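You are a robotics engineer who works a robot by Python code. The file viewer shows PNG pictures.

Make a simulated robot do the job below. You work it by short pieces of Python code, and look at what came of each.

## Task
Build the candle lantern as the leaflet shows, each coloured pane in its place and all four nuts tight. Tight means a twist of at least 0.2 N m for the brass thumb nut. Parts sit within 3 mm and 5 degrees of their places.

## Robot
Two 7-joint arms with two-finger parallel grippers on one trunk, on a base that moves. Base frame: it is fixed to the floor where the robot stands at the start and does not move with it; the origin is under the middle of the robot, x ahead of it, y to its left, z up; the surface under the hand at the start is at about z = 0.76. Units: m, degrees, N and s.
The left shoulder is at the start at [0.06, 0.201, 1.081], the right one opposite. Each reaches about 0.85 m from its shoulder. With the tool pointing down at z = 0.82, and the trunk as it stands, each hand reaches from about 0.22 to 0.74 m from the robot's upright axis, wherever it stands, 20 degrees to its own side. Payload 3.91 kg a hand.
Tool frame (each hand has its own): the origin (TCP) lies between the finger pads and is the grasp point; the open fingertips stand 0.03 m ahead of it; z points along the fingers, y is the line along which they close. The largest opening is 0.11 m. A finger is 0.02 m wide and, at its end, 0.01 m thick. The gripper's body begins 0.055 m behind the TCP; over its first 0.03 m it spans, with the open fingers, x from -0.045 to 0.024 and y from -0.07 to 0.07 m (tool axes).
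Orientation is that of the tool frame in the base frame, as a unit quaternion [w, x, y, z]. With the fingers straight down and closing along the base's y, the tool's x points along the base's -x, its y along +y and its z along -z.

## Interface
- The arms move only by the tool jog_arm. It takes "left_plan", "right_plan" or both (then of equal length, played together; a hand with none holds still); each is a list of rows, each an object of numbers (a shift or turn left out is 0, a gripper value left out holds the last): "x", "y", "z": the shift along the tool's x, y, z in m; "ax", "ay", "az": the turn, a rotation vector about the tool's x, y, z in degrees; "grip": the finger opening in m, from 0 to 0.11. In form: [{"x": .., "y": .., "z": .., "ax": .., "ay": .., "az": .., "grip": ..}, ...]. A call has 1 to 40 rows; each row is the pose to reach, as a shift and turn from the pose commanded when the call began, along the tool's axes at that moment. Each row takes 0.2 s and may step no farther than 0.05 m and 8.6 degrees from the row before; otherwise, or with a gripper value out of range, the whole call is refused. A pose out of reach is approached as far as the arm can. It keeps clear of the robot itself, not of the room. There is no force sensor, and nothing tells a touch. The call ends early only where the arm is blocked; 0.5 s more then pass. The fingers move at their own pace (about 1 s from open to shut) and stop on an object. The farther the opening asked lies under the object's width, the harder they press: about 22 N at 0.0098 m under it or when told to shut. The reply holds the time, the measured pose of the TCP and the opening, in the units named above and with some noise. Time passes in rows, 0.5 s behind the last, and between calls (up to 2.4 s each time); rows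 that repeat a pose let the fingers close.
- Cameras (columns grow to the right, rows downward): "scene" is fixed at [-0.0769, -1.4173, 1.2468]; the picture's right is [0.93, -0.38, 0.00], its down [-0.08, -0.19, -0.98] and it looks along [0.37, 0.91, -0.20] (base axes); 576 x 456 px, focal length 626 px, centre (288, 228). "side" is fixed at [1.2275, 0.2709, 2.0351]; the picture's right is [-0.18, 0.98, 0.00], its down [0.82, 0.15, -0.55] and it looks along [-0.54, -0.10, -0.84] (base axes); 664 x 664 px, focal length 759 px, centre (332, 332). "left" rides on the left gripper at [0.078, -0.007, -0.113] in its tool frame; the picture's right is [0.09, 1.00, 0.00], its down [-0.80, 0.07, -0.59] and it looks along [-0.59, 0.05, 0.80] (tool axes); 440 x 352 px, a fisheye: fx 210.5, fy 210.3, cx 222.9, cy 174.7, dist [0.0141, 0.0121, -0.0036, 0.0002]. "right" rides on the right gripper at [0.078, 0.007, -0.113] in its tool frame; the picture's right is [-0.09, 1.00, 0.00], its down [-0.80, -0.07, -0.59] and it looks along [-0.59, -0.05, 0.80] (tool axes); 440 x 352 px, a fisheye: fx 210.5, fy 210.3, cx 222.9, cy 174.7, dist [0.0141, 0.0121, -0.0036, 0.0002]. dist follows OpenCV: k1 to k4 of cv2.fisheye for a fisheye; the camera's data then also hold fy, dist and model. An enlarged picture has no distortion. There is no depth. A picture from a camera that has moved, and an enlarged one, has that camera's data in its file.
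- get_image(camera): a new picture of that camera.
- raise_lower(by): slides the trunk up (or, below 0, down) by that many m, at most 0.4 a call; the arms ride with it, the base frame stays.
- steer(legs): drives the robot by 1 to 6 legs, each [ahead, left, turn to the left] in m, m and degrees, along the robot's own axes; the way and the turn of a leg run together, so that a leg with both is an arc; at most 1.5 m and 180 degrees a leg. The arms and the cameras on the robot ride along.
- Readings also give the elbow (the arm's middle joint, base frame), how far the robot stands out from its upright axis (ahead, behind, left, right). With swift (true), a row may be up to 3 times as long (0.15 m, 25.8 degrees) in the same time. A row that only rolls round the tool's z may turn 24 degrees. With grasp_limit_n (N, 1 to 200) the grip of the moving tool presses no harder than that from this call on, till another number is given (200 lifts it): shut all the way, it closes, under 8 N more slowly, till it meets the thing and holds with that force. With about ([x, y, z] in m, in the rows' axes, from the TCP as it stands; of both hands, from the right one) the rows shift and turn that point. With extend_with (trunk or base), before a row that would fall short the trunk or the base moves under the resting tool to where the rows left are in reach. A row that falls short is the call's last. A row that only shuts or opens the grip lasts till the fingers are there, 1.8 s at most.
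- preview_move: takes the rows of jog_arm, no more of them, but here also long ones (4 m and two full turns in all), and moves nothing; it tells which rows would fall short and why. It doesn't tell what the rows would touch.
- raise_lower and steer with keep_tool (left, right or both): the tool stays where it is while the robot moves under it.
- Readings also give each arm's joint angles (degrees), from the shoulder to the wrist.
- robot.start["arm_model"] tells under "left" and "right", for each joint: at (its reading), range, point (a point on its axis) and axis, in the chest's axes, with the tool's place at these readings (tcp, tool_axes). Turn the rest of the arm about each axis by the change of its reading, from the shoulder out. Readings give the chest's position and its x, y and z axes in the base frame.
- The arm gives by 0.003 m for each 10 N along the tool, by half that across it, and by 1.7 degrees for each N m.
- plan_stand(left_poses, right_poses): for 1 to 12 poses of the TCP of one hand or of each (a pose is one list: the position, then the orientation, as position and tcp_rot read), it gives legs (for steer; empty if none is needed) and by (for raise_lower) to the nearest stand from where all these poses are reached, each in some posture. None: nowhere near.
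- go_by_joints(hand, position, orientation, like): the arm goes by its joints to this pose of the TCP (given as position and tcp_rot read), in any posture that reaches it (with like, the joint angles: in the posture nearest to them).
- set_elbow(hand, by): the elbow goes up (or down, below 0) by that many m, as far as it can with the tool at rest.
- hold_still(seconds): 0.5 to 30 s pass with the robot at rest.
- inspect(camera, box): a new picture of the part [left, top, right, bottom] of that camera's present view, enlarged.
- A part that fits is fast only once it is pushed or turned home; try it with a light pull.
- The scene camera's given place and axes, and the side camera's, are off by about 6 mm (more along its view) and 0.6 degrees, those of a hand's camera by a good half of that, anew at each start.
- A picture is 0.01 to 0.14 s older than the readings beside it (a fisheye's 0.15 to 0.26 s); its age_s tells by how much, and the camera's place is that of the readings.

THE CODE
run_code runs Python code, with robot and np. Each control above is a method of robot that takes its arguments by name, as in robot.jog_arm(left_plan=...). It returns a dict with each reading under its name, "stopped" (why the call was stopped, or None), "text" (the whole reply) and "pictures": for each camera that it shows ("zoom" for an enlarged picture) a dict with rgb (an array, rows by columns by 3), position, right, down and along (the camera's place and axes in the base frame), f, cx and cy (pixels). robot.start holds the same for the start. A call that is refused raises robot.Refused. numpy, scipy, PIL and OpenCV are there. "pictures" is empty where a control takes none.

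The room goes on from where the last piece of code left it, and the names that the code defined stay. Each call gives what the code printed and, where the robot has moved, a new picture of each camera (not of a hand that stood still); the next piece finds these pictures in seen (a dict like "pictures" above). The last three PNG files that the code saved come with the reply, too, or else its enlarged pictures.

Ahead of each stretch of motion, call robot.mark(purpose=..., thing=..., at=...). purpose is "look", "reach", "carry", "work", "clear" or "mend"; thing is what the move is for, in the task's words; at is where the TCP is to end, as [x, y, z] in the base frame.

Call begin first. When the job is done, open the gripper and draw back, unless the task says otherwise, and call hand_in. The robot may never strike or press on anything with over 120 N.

Request:
begin()

```text
The code runs in /workdir/runs/start0.
time_s: 0.0
left_position: [0.3904, 0.4397, 1.0481]
left_tcp_rot: [0.001, 0.001, 1.0, -0.001]
left_gripper_width: 0.1101
left_joint angles: [22.5, 14.4, -4.0, 92.3, -18.8, 65.9, -19.7]
left_elbow: [0.1365, 0.343, 1.3781]
right_position: [0.4429, 0.0138, 1.0447]
right_tcp_rot: [0.001, 0.0, 1.0, 0.0]
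right_gripper_width: 0.1099
right_joint angles: [-37.9, 40.3, -7.7, 85.3, -12.7, 66.4, 37.9]
right_elbow: [0.2302, -0.1629, 1.3681]
trunk travel left (down, up): [-0.525, 0.065]
robot x, y, heading: [-0.0014, 0.001, 0.1]
stands out: [0.495, 0.29, 0.51, 0.297]
chest position: [-0.0125, 0.0014, 1.083]
chest axes: [[0.9999, 0.0, 0.0115], [0.0, 1.0, -0.0011], [-0.0115, 0.0011, 0.9999]]
at 0 s; pictures: scene, right, left, side
```

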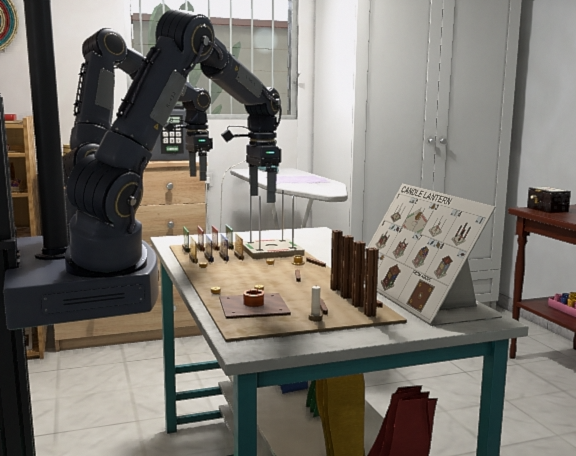

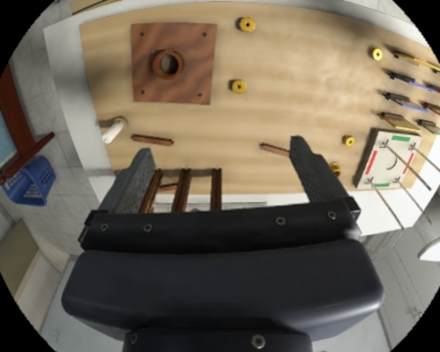

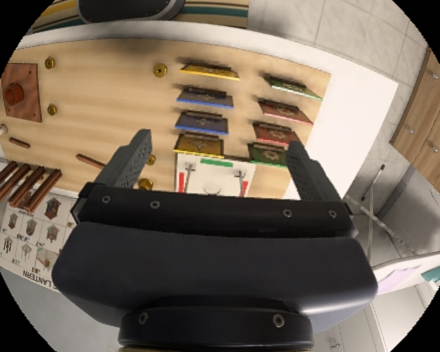

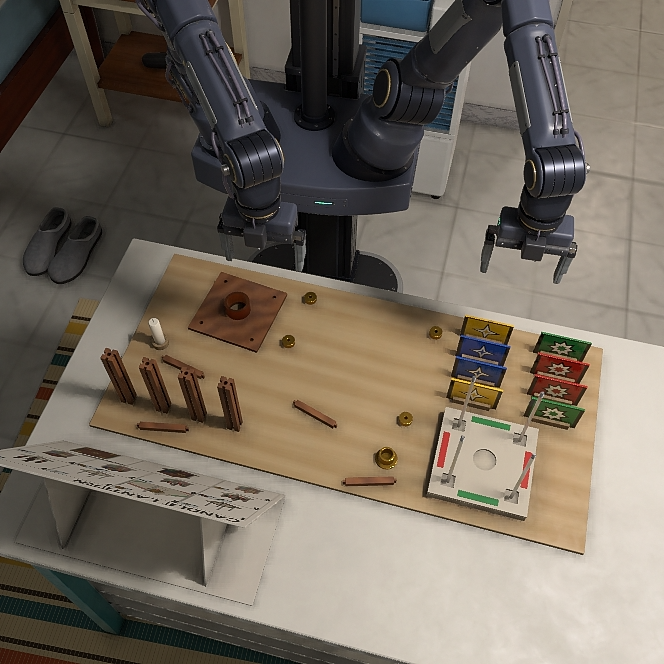

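```python
from PIL import Image
import cv2
def save(p,name):
    Image.fromarray(p['rgb']).save(name)
def insp(cam,box,name=None):
    r=robot.inspect(camera=cam,box=box)
    p=r['pictures']['zoom']
    if name: save(p,name)
    return p
p=insp('scene',[360,175,500,325],'a.png'); print(p['rgb'].shape, {k:v for k,v in p.items() if k!='rgb'})
p=insp('side',[400,290,620,540],'b.png')
p=insp('side',[80,250,420,500],'c.png')
print(robot.start.keys())
print(robot.start['arm_model'])
```

```text
(456, 576, 3) {'position': array([-0.0769, -1.4173,  1.2468]), 'right': array([ 0.9264, -0.3765,  0.    ]), 'down': array([-0.0758, -0.1864, -0.9795]), 'along': array([ 0.3688,  0.9075, -0.2012]), 'f': 1904.3, 'cx': -143.7, 'cy': 161.1, 'age_s': 0.077}
dict_keys(['stopped', 'text', 'time_s', 'left_position', 'left_tcp_rot', 'left_gripper_width', 'left_joint angles', 'left_elbow', 'right_position', 'right_tcp_rot', 'right_gripper_width', 'right_joint angles', 'right_elbow', 'trunk travel left (down, up)', 'robot x, y, heading', 'stands out', 'chest position', 'chest axes', 'pictures', 'arm_model'])
{'left': {'at': [22.49, 14.37, -3.99, 92.29, -18.8, 65.89, -19.67], 'range': [[-129.0, 129.0], [-84.0, 118.0], [-147.0, 147.0], [2.0, 152.0], [-164.0, 164.0], [-115.0, 115.0], [-172.0, 172.0]], 'point': [[0.0707, 0.1452, -0.1536], [0.0724, 0.2002, -0.0023], [0.0967, 0.2429, 0.0864], [0.1533, 0.3424, 0.2935], [0.2384, 0.3729, 0.251], [0.419, 0.4379, 0.1607], [0.4176, 0.4379, 0.0907]], 'axis': [[0.0108, 0.3419, 0.9397], [-0.3862, 0.8683, -0.3115], [-0.2394, -0.4204, -0.8752], [-0.4472, 0.8478, -0.285], [-0.8516, -0.3061, 0.4256], [-0.3352, 0.9421, 0.007], [0.0202, -0.0002, 0.9998]], 'slides': [False, False, False, False, False, False, False], 'tcp': [0.4149, 0.4379, -0.0443], 'tool_axes': [[-0.9998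, 0.0015, 0.0202], [0.0015, 1.0, 0.0002], [-0.0202, 0.0002, -0.9998]]}, 'right': {'at': [-37.89, 40.27, -7.72, 85.27, -12.74, 66.43, 37.92], 'range': [[-129.0, 129.0], [-84.0, 118.0], [-147.0, 147.0], [2.0, 152.0], [-164.0, 164.0], [-115.0, 115.0], [-172.0, 172.0]], 'point': [[0.0707, -0.1472, -0.1539], [0.0724, -0.2026, -0.0028], [0.1251, -0.1914, 0.0831], [0.2482, -0.1653, 0.2835], [0.3195, -0.109, 0.2422], [0.471, 0.0107, 0.1542], [0.4695, 0.0108, 0.0842]], 'axis': [[-0.0108, 0.3439, -0.939], [-0.611, 0.741, 0.2785], [0.5199, 0.1104, 0.8471], [-0.5252, 0.8233, 0.2151], [0.7143, 0.5639, -0.4145], [-0.6143, 0.7889, 0.0148], [-0.0218, 0.0018, -0.9998]], 'slides': [False, False, False, False, False, False, False], 'tcp': [0.4665, 0.0111, -0.0507], 'tool_axes': [[-0.9998, 0.0, 0.0218], [0.0001, 1.0, 0.0017], [-0.0218, 0.0018, -0.9998]]}}
at 0 s; pictures: a.png, b.png, c.png
```

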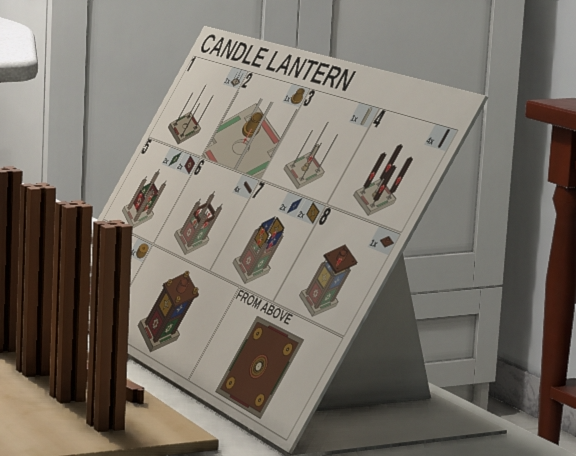

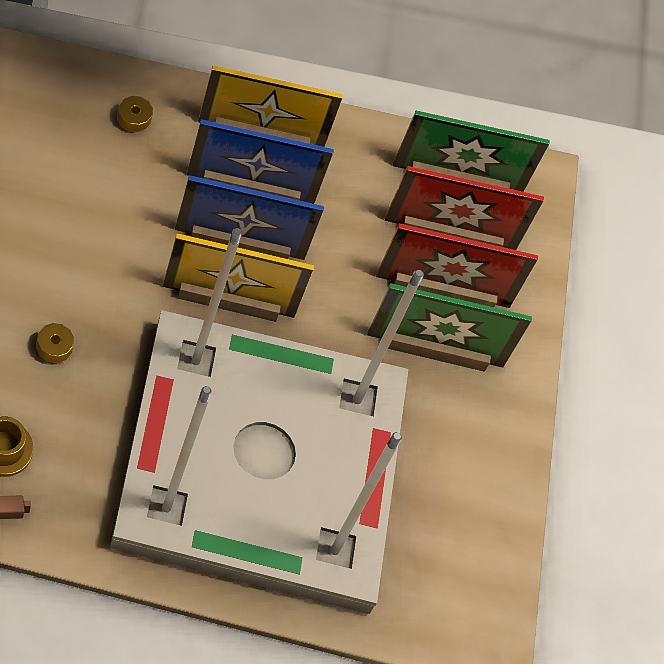

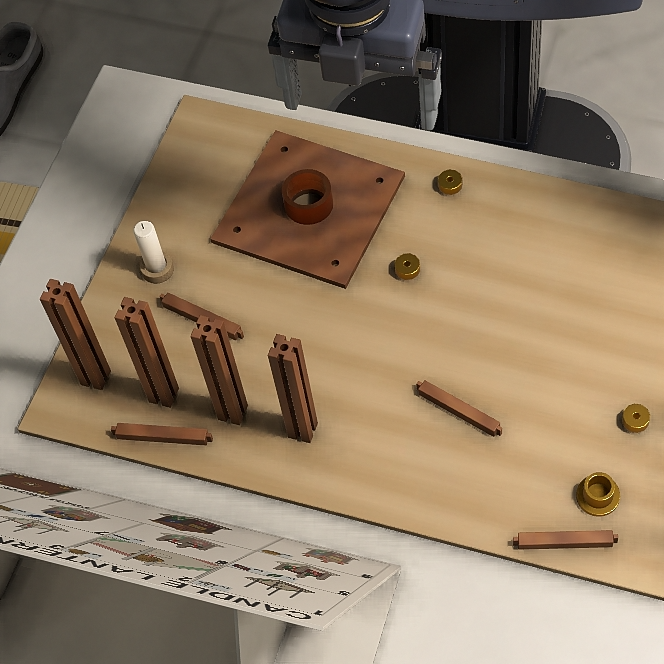

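```python
p=insp('scene',[378,192,458,250],'a.png')
p=insp('scene',[368,228,448,295],'b.png')
p=insp('scene',[415,200,485,275],'c.png')
```

```text
at 0 s; pictures: a.png, b.png, c.png
```

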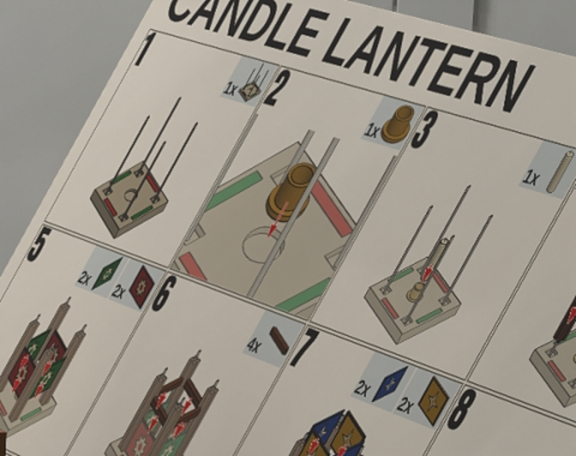

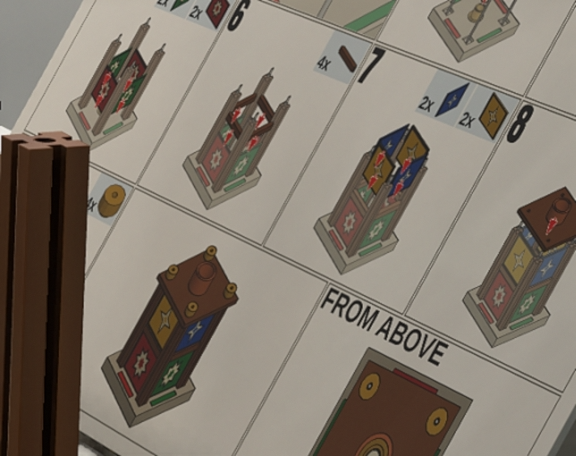

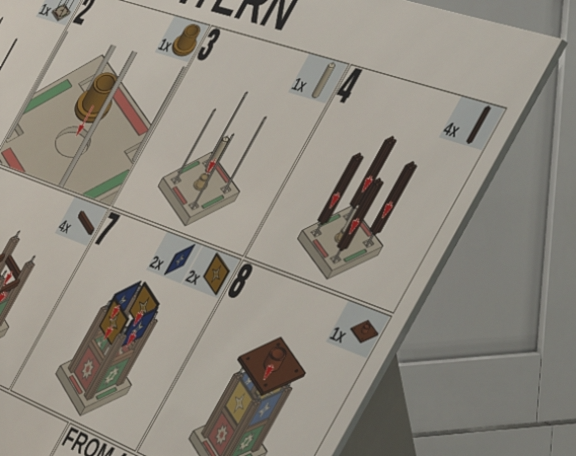

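```python
def ray(p,u,v):
    if p.get('model') or p.get('dist') is not None:
        K=np.array([[p['f'],0,p['cx']],[0,p.get('fy',p['f']),p['cy']],[0,0,1.]])
        xy=cv2.fisheye.undistortPoints(np.array([[[u,v]]],float),K,np.array(p['dist'],float)).ravel()
        x,y=xy
    else:
        x=(u-p['cx'])/p['f']; y=(v-p['cy'])/p['f']
    d=x*np.array(p['right'])+y*np.array(p['down'])+np.array(p['along'])
    return np.array(p['position'],float), d/np.linalg.norm(d)
def bp(p,u,v,z):
    o,d=ray(p,u,v); return o+d*(z-o[2])/d[2]
def proj(p,P):
    P=np.atleast_2d(np.array(P,float))-np.array(p['position'])
    c=np.c_[P@np.array(p['right']),P@np.array(p['down']),P@np.array(p['along'])]
    if p.get('model') or p.get('dist') is not None:
        r=np.hypot(c[:,0],c[:,1]); th=np.arctan2(r,c[:,2]); k=p['dist']
        td=th*(1+k[0]*th**2+k[1]*th**4+k[2]*th**6+k[3]*th**8)
        s=td/np.maximum(r,1e-12)
        return np.c_[p['f']*c[:,0]*s+p['cx'],p.get('fy',p['f'])*c[:,1]*s+p['cy']]
    return np.c_[p['f']*c[:,0]/c[:,2]+p['cx'],p['f']*c[:,1]/c[:,2]+p['cy']]
def tri(obs):
    A=np.zeros((3,3));b=np.zeros(3);rs=[]
    for p,u,v in obs:
        o,d=ray(p,u,v);M=np.eye(3)-np.outer(d,d);A+=M;b+=M@o;rs.append((o,d))
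    X=np.linalg.solve(A,b)
    return X,[float(np.linalg.norm(np.cross(X-o,d))) for o,d in rs]
np.set_printoptions(precision=4,suppress=True,linewidth=160)
S0=robot.start['pictures']
for k in S0: print(k,{a:b for a,b in S0[k].items() if a!='rgb'})
# mosaic of leaflet
sc=S0['scene']
big=np.zeros((160*6,160*6,3),np.float32);w=np.zeros((160*6,160*6,1),np.float32)
ox,oy=345,170
for l in (350,400):
  for t in (175,215,255):
    for rep in range(3):
      p=insp('scene',[l,t,l+96,t+76])
      s=p['f']/sc['f']
      # big px -> zoom px
      a=s/6
      M=np.array([[a,0,(ox-sc['cx'])*s+p['cx']],[0,a,(oy-sc['cy'])*s+p['cy']]])
      big+=cv2.warpAffine(p['rgb'].astype(np.float32),M,(960,960),flags=cv2.INTER_LINEAR|cv2.WARP_INVERSE_MAP)
      w+=cv2.warpAffine(np.ones(p['rgb'].shape[:2],np.float32),M,(960,960),flags=cv2.INTER_LINEAR|cv2.WARP_INVERSE_MAP)[...,None]
big=big/np.maximum(w,1e-3)
def z2b(u,v):
    s=1904.3/626
    return [((u+143.7)/s+288-ox)*6,((v-161.1)/s+228-oy)*6]
src=np.float32([z2b(203,27),z2b(487,95),z2b(295,453),z2b(48,297)])
H=cv2.getPerspectiveTransform(src,np.float32([[20,20],[1280,20],[1280,1080],[20,1080]]))
out=cv2.warpPerspective(big,H,(1300,1100),flags=cv2.INTER_CUBIC)
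Image.fromarray(np.clip(out*1.4,0,255).astype(np.uint8)).save('a.png')
```

```text
scene {'position': array([-0.0769, -1.4173,  1.2468]), 'right': array([ 0.9264, -0.3765,  0.    ]), 'down': array([-0.0758, -0.1864, -0.9795]), 'along': array([ 0.3688,  0.9075, -0.2012]), 'f': 626.4, 'cx': 288.0, 'cy': 228.0, 'age_s': 0.077}
right {'position': array([0.3636, 0.0206, 1.1584]), 'right': array([ 0.0878,  0.9961, -0.    ]), 'down': array([ 0.7986, -0.0704,  0.5977]), 'along': array([ 0.5955, -0.0525, -0.8017]), 'f': 210.5, 'cx': 222.9, 'cy': 174.7, 'fy': 210.3, 'dist': array([ 0.0141,  0.0121, -0.0036,  0.0002]), 'model': 'fisheye', 'age_s': 0.214}
left {'position': array([0.3139, 0.4327, 1.1625]), 'right': array([-0.0867,  0.9963, -0.0027]), 'down': array([0.7996, 0.0712, 0.5963]), 'along': array([ 0.5942,  0.0496, -0.8027]), 'f': 210.5, 'cx': 222.9, 'cy': 174.7, 'fy': 210.3, 'dist': array([ 0.0141,  0.0121, -0.0036,  0.0002]), 'model': 'fisheye', 'age_s': 0.254}
side {'position': array([1.2275, 0.2709, 2.0351]), 'right': array([-0.1798,  0.9837,  0.    ]), 'down': array([ 0.823 ,  0.1504, -0.5478]), 'along': array([-0.5389, -0.0985, -0.8366]), 'f': 758.9, 'cx': 332.0, 'cy': 332.0, 'age_s': 0.075}
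at 0 s; pictures: a.png
```

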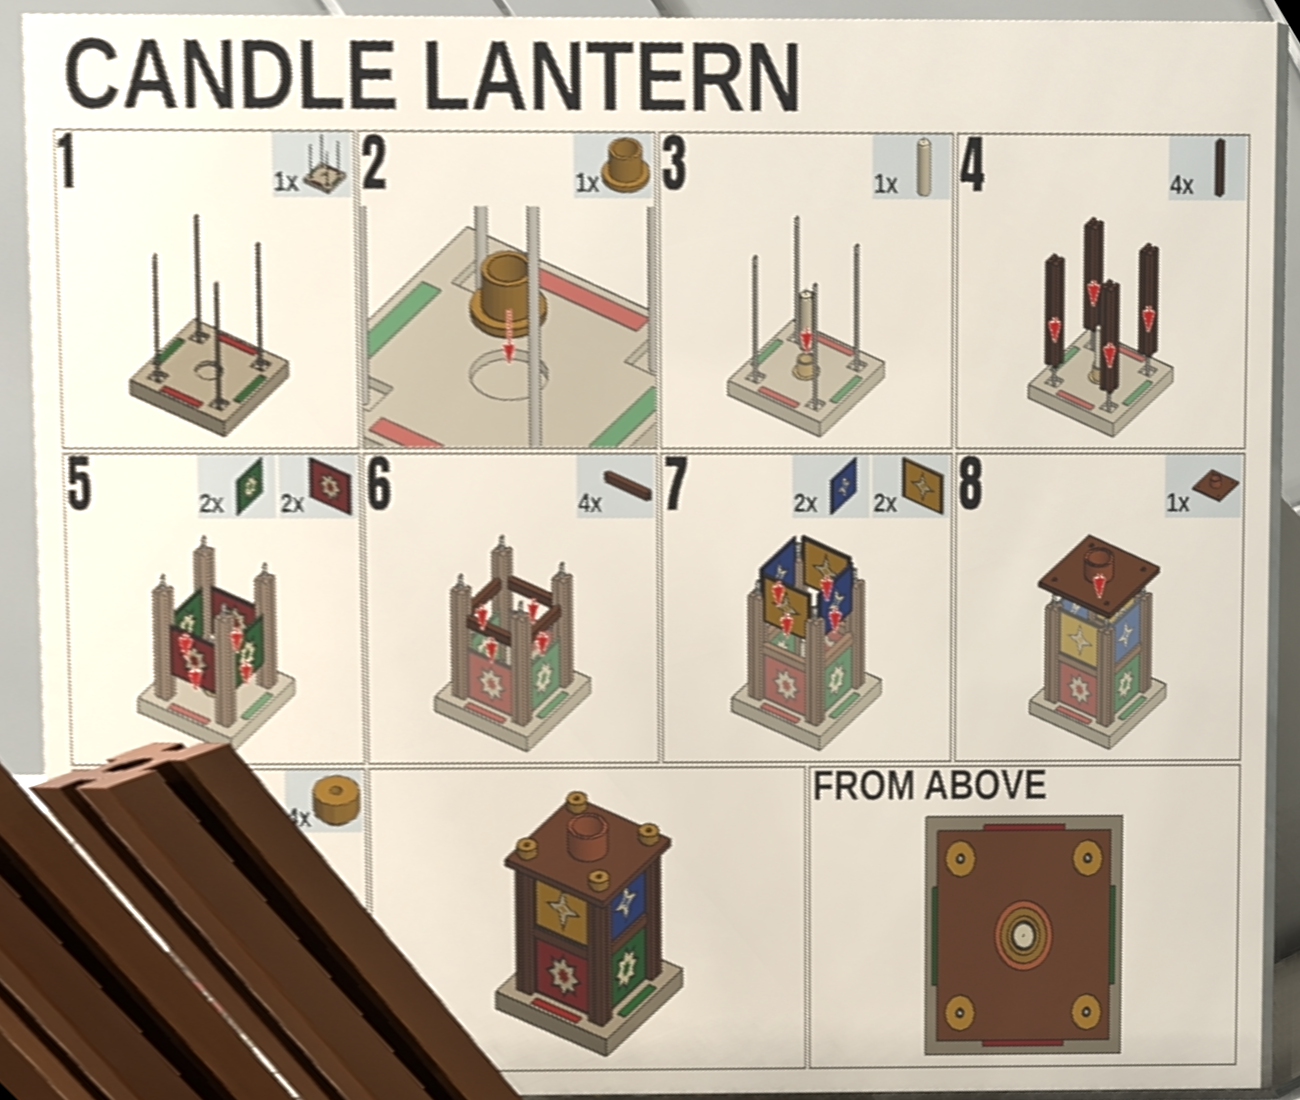

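```python
Z={}
Z['side_base']=insp('side',[420,375,550,525],'a.png')
Z['scene_base']=insp('scene',[225,185,325,275],'b.png')
Z['side_posts']=insp('side',[95,335,250,445],'c.png')
for k in Z: print(k,Z[k]['f'],Z[k]['cx'],Z[k]['cy'],Z[k]['rgb'].shape)
```

```text
side_base 3359.6 -345.3 -190.3 (664, 664, 3)
scene_base 3173.9 353.9 217.9 (456, 576, 3)
side_posts 3251.2 1015.3 83.5 (664, 664, 3)
at 0 s; pictures: a.png, b.png, c.png
```

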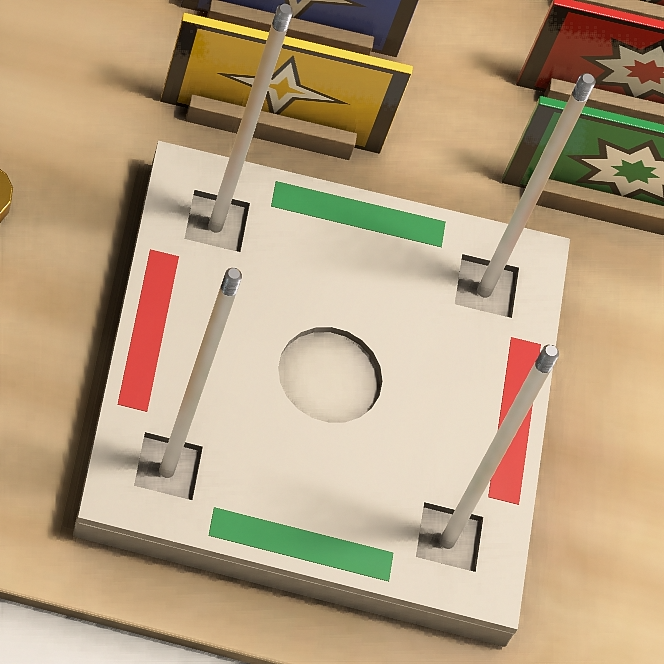

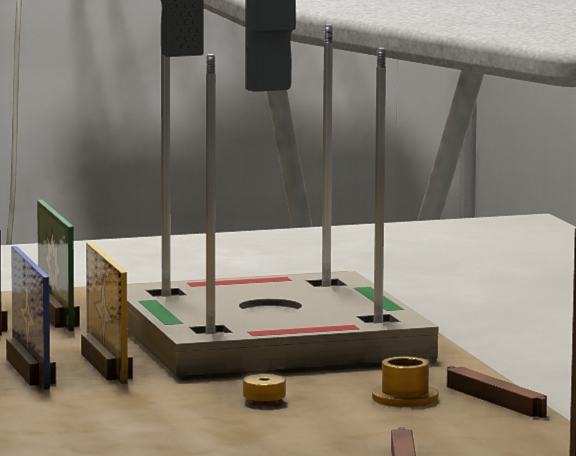

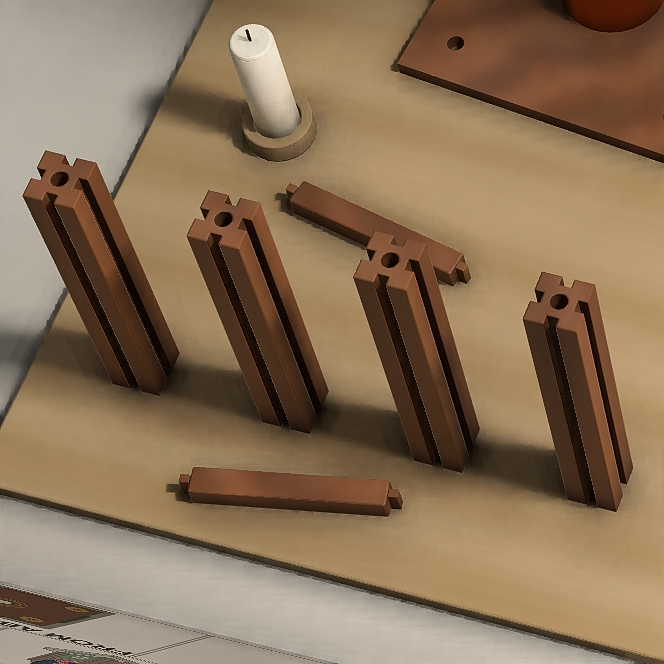

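```python
Z['scene_posts']=insp('scene',[300,225,400,330],'a.png')
Z['scene_panes']=insp('scene',[170,210,266,286],'b.png')
Z['scene_roof']=insp('scene',[205,255,330,330],'c.png')
for k in Z: print(k,Z[k]['f'],Z[k]['cx'],Z[k]['cy'],Z[k]['rgb'].shape)
```

```text
side_base 3359.6 -345.3 -190.3 (664, 664, 3)
scene_base 3173.9 353.9 217.9 (456, 576, 3)
side_posts 3251.2 1015.3 83.5 (664, 664, 3)
scene_posts 2720.5 18.7 13.0 (456, 576, 3)
scene_panes 3758.5 708.0 108.0 (456, 576, 3)
scene_roof 2886.6 382.5 -69.2 (456, 576, 3)
at 0 s; pictures: a.png, b.png, c.png
```

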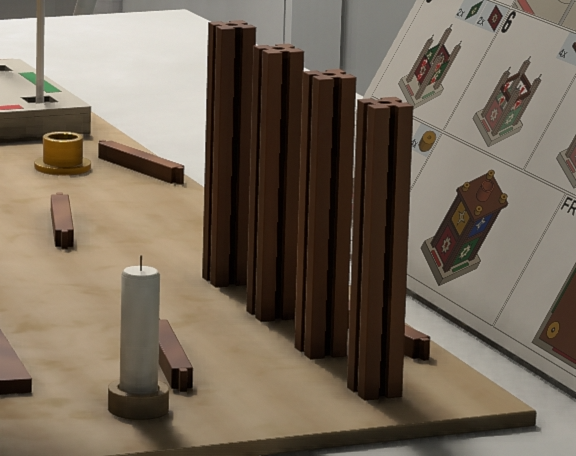

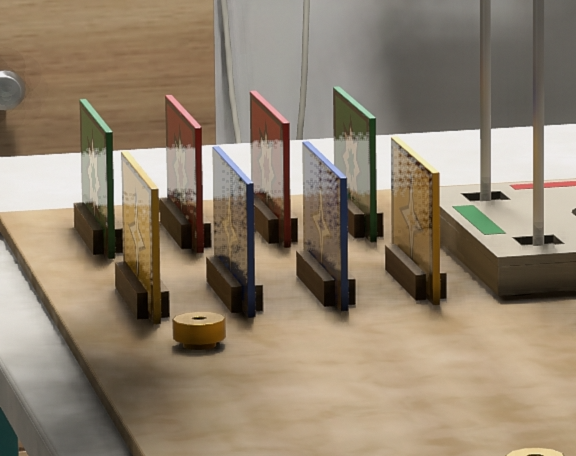

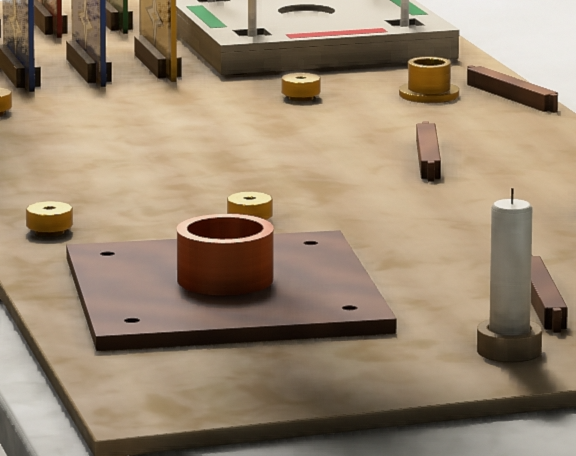

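```python
Z['r_base']=insp('right',[320,100,440,210],'a.png')
Z['l_panes']=insp('left',[150,50,330,200],'b.png')
Z['r_roof']=insp('right',[90,10,270,160],'c.png')
for k in ['r_base','l_panes','r_roof']: print(k,{a:b for a,b in Z[k].items() if a!='rgb'},Z[k]['rgb'].shape)
```

```text
r_base {'position': array([0.3636, 0.0206, 1.1584]), 'right': array([ 0.0878,  0.9961, -0.    ]), 'down': array([ 0.7986, -0.0704,  0.5977]), 'along': array([ 0.5955, -0.0525, -0.8017]), 'f': 366.3, 'cx': -182.0, 'cy': 278.9, 'age_s': 0.214} (440, 440, 3)
l_panes {'position': array([0.3139, 0.4327, 1.1625]), 'right': array([-0.0867,  0.9963, -0.0027]), 'down': array([0.7996, 0.0712, 0.5963]), 'along': array([ 0.5942,  0.0496, -0.8027]), 'f': 422.0, 'cx': 172.2, 'cy': 347.9, 'age_s': 0.254} (440, 440, 3)
r_roof {'position': array([0.3636, 0.0206, 1.1584]), 'right': array([ 0.0878,  0.9961, -0.    ]), 'down': array([ 0.7986, -0.0704,  0.5977]), 'along': array([ 0.5955, -0.0525, -0.8017]), 'f': 357.9, 'cx': 337.8, 'cy': 442.2, 'age_s': 0.214} (440, 440, 3)
at 0 s; pictures: a.png, b.png, c.png
```

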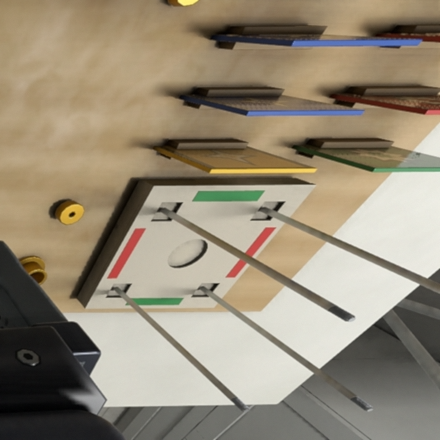

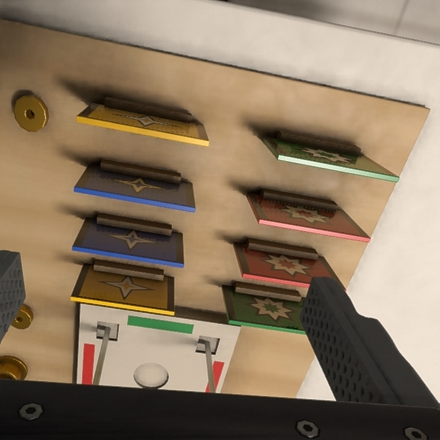

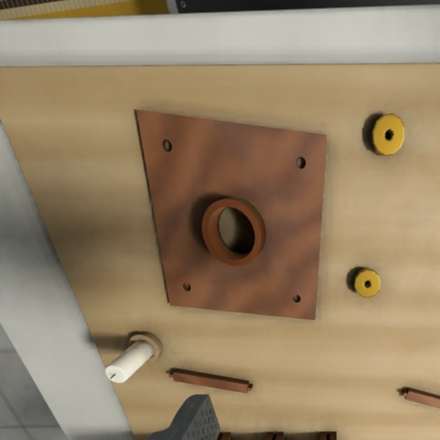

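```python
sb,cb=Z['side_base'],Z['scene_base']
for n,a,b,c in [('tipA',(284,11),(211,56),(353,318)),('tipC',(233,275),(381,49),(247,408)),('tipD',(549,351),(328,26),(371,409)),('cA',(158,142),(177,345),(153,184)),('cC',(77,518),(438,328),(86,308)),('cD',(516,629),(356,271),(226,306)),('ctr',(330,374),(270,305),(188,253))]:
    X,e=tri([(sb,*a),(cb,*b)]); X2,e2=tri([(sb,*a),(cb,*b),(Z['r_base'],*c)]); print(n,X,np.round(e,4),X2,np.round(e2,4))
sp,cp=Z['side_posts'],Z['scene_posts']
for n,a,b in [('p1',(60,179),(385,101)),('p2',(223,219),(329,73)),('p3',(389,260),(280,47)),('p4',(559,301),(232,23)),('candle',(250,41),(141,270))]:
    print(n,*tri([(sp,*a),(cp,*b)]))
```

```text
tipA [0.569  0.3914 0.9508] [0.0055 0.0055] [0.5735 0.3913 0.9567] [0.005  0.0095 0.0076]
tipC [0.6789 0.3827 0.9501] [0.0063 0.0063] [0.683  0.3818 0.9566] [0.0056 0.0105 0.0079]
tipD [0.6877 0.4942 0.949 ] [0.0063 0.0063] [0.6922 0.4925 0.9566] [0.0057 0.0114 0.009 ]
cA [0.5368 0.3637 0.7781] [0.0068 0.0068] [0.5411 0.3636 0.7816] [0.0051 0.01   0.0065]
cC [0.7065 0.35   0.7764] [0.0083 0.0083] [0.7113 0.3495 0.783 ] [0.0067 0.0129 0.0089]
cD [0.7208 0.5221 0.7759] [0.0082 0.0082] [0.7239 0.5241 0.7839] [0.0102 0.0108 0.0102]
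ctr [0.6283 0.4431 0.7776] [0.0077 0.0077] [0.633  0.4423 0.783 ] [0.006  0.0117 0.0079]
p1 [ 0.6169 -0.2278  0.9189] [0.006395920042628228, 0.006395920042627945]
p2 [ 0.6224 -0.1577  0.9182] [0.00654987601071398, 0.006549876010713901]
p3 [ 0.6288 -0.0875  0.9177] [0.006132283878551671, 0.006132283878551857]
p4 [ 0.6342 -0.0165  0.9172] [0.006304902744098044, 0.0063049027440983145]
candle [ 0.4885 -0.2067  0.8367] [0.005904801677469093, 0.005904801677469302]
at 0 s; pictures: none, as the robot has not moved
```

```python
Z['scene_floor']=insp('scene',[100,230,400,456],'a.png')
Z['side_robot']=insp('side',[170,60,480,330],'b.png')
Z['r_top']=insp('right',[130,0,330,70],'c.png')
sd=S0['side']
for uv in [(132,239),(664,342),(400,291),(174,254),(602,348),(585,551),(90,425)]:
    print(uv,bp(sd,*uv,0.758))
for uv in [(168,431),(218,420),(222,395),(226,440)]:
    print(uv,bp(sc,*uv,0.0))
```

```text
(132, 239) [ 0.2443 -0.3534  0.758 ]
(664, 342) [0.3093 0.7761 0.758 ]
(400, 291) [0.2788 0.2417 0.758 ]
(174, 254) [ 0.2683 -0.2508  0.758 ]
(602, 348) [0.3459 0.6543 0.758 ]
(585, 551) [0.7636 0.6212 0.758 ]
(90, 425) [ 0.6895 -0.2855  0.758 ]
(168, 431) [ 0.324   0.7925 -0.    ]
(218, 420) [ 0.5249  0.8017 -0.    ]
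(222, 395) [0.5999 1.0029 0.    ]
(226, 440) [0.5116 0.6463 0.    ]
at 0 s; pictures: a.png, b.png, c.png
```

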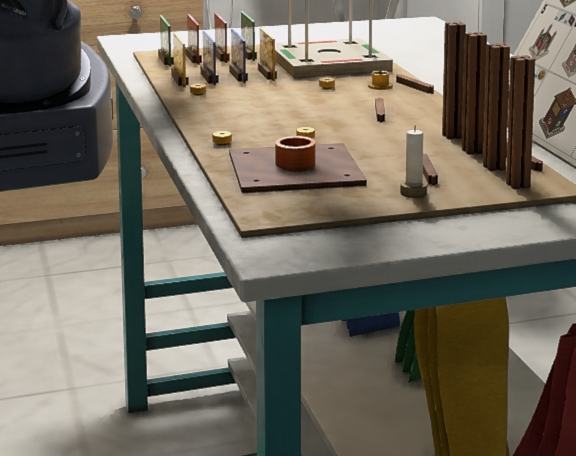

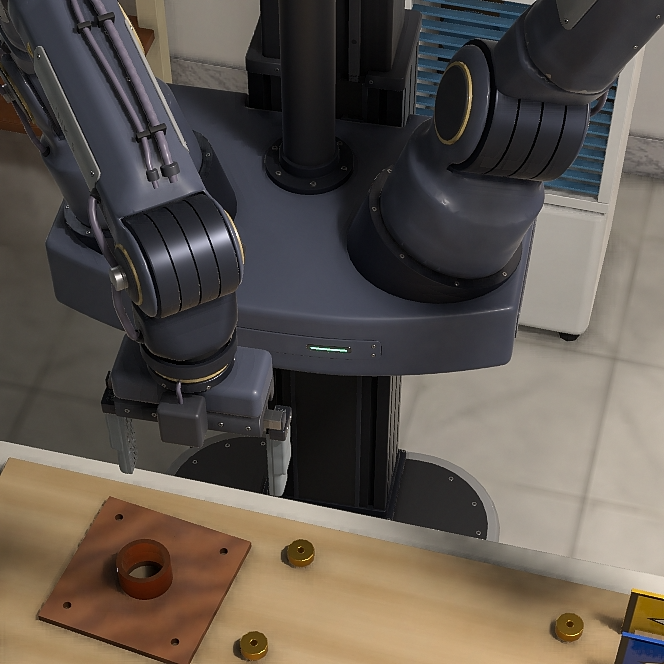

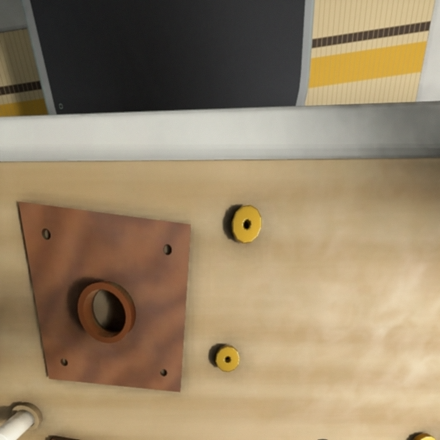

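```python
import time
def bpy(p,u,v,y):
    o,d=ray(p,u,v); return o+d*(y-o[1])/d[1]
f=Z['scene_floor']
for uv in [(228,316),(228,360),(135,410),(146,290)]: print(uv,bpy(f,*uv,0.78))
print('plate',tri([(f,100,178),(Z['side_robot'],58,303)]), bpy(f,112,150,0.0),bpy(f,100,178,-0.22))
Z['scene_rg']=insp('scene',[210,110,306,210],'a.png')
Z['side_rg']=insp('side',[205,175,316,286],'b.png')
Z['side_lg']=insp('side',[472,180,590,298],'c.png')
for i in range(2):
    r=robot.get_image(camera='right'); print(r['pictures']['right']['position'],r['pictures']['right']['along'],[ (k,v) for k,v in r.items() if k not in('pictures',)])
```

```text
(228, 316) [0.5256 0.78   0.167 ]
(228, 360) [0.5234 0.78   0.0709]
(135, 410) [0.3303 0.78   0.0008]
(146, 290) [0.3614 0.78   0.2513]
plate (array([ 0.12  , -0.2282,  0.8362]), [0.0030112246846633025, 0.003011224684663487]) [0.1709 0.     0.7937] [ 0.1189 -0.22    0.8355]
[0.3636 0.0206 1.1584] [ 0.5955 -0.0525 -0.8017] [('stopped', None), ('text', 'taken'), ('taken', '')]
[0.3636 0.0206 1.1584] [ 0.5955 -0.0525 -0.8017] [('stopped', None), ('text', 'taken'), ('taken', '')]
at 0 s; pictures: a.png, b.png, c.png
```

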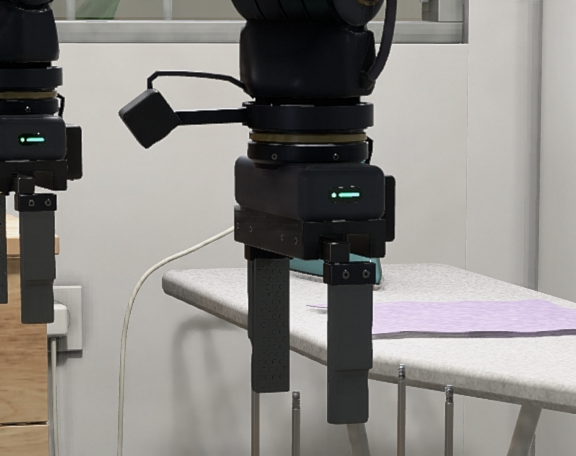

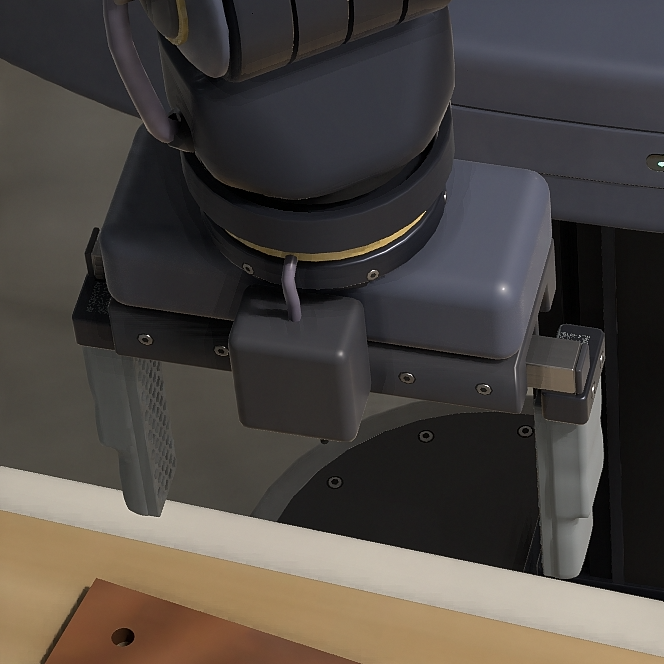

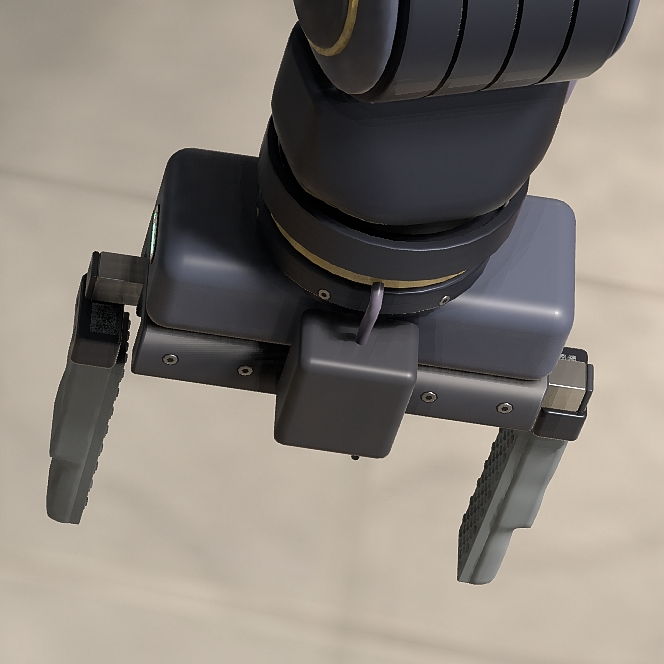

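```python
from scipy.spatial.transform import Rotation as Rot
from scipy.optimize import least_squares
from scipy import ndimage as ndi
def q2R(q): return Rot.from_quat([q[1],q[2],q[3],q[0]]).as_matrix()
def R2q(R):
    x,y,z,w=Rot.from_matrix(R).as_quat(); return [float(w),float(x),float(y),float(z)]
def Rz(d): return Rot.from_euler('z',d,degrees=True).as_matrix()
RD=np.diag([-1.,1,-1])
def down(yaw): return Rz(yaw)@RD
def camR(p): 
    M=np.c_[p['right'],p['down'],p['along']]; u,s,vt=np.linalg.svd(M); return u@vt
for h in ('left','right'):
    R=q2R(robot.start[h+'_tcp_rot']); print(h,R.T@camR(S0[h]),R.T@(S0[h]['position']-robot.start[h+'_position']))
def boxedges(lo,hi,R=np.eye(3),t=np.zeros(3)):
    c=np.array([[x,y,z] for x in (lo[0],hi[0]) for y in (lo[1],hi[1]) for z in (lo[2],hi[2])])@R.T+t
    return [c[[i,j]] for i in range(8) for j in range(i+1,8) if bin(i^j).count('1')==1]
def overlay(p,lines,name=None,scale=1,gain=1.0,col=(0,255,255),img=None):
    im=np.clip(255*(p['rgb']/255.)**(1/gain),0,255).astype(np.uint8) if img is None else img
    if scale!=1 and img is None: im=cv2.resize(im,None,fx=scale,fy=scale,interpolation=cv2.INTER_CUBIC)
    im=np.ascontiguousarray(im)
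    for L in lines:
        L=np.array(L)
        if len(L)==2: L=np.linspace(L[0],L[1],8)
        if np.min((L-p['position'])@p['along'])<0.01: continue
        uv=proj(p,L)*scale-0.5
        if np.abs(uv).max()>1e5: continue
        cv2.polylines(im,[np.round(uv*16).astype(np.int32)],False,col,1,cv2.LINE_AA,4)
    if name: Image.fromarray(im).save(name)
    return im
def fingers(t,R,w):
    return boxedges([-.01,w/2,0],[.01,w/2+.01,.03],R,t)+boxedges([-.01,-w/2-.01,0],[.01,-w/2,.03],R,t)
st=robot.start
Lr=fingers(np.array(st['right_position']),q2R(st['right_tcp_rot']),.11); Ll=fingers(np.array(st['left_position']),q2R(st['left_tcp_rot']),.11)
overlay(Z['scene_rg'],Lr+Ll,'a.png',2,1.8)
Z['r_f1']=insp('right',[95,135,175,215]); Z['r_f2']=insp('right',[275,125,355,205])
Z['l_f1']=insp('left',[95,120,175,200]); Z['l_f2']=insp('left',[270,130,350,210])
Image.fromarray(np.vstack([np.hstack([overlay(Z[k],Lr,None,1,1.6) for k in ('r_f1','r_f2')]),np.hstack([overlay(Z[k],Ll,None,1,1.6) for k in ('l_f1','l_f2')])])).save('b.png')
Image.fromarray(np.hstack([overlay(Z[k],Lr+Ll,None,1,1.4) for k in ('side_rg','side_lg')])).save('c.png')
```

```text
left [[ 0.0887 -0.8006 -0.5925]
 [ 0.9961  0.0716  0.0524]
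 [ 0.0005 -0.5948  0.8038]] [ 0.0763 -0.0074 -0.1145]
right [[-0.0878 -0.7998 -0.5938]
 [ 0.9961 -0.0704 -0.0525]
 [ 0.0002 -0.5961  0.8029]] [ 0.0791  0.0068 -0.1139]
at 0 s; pictures: a.png, b.png, c.png
```

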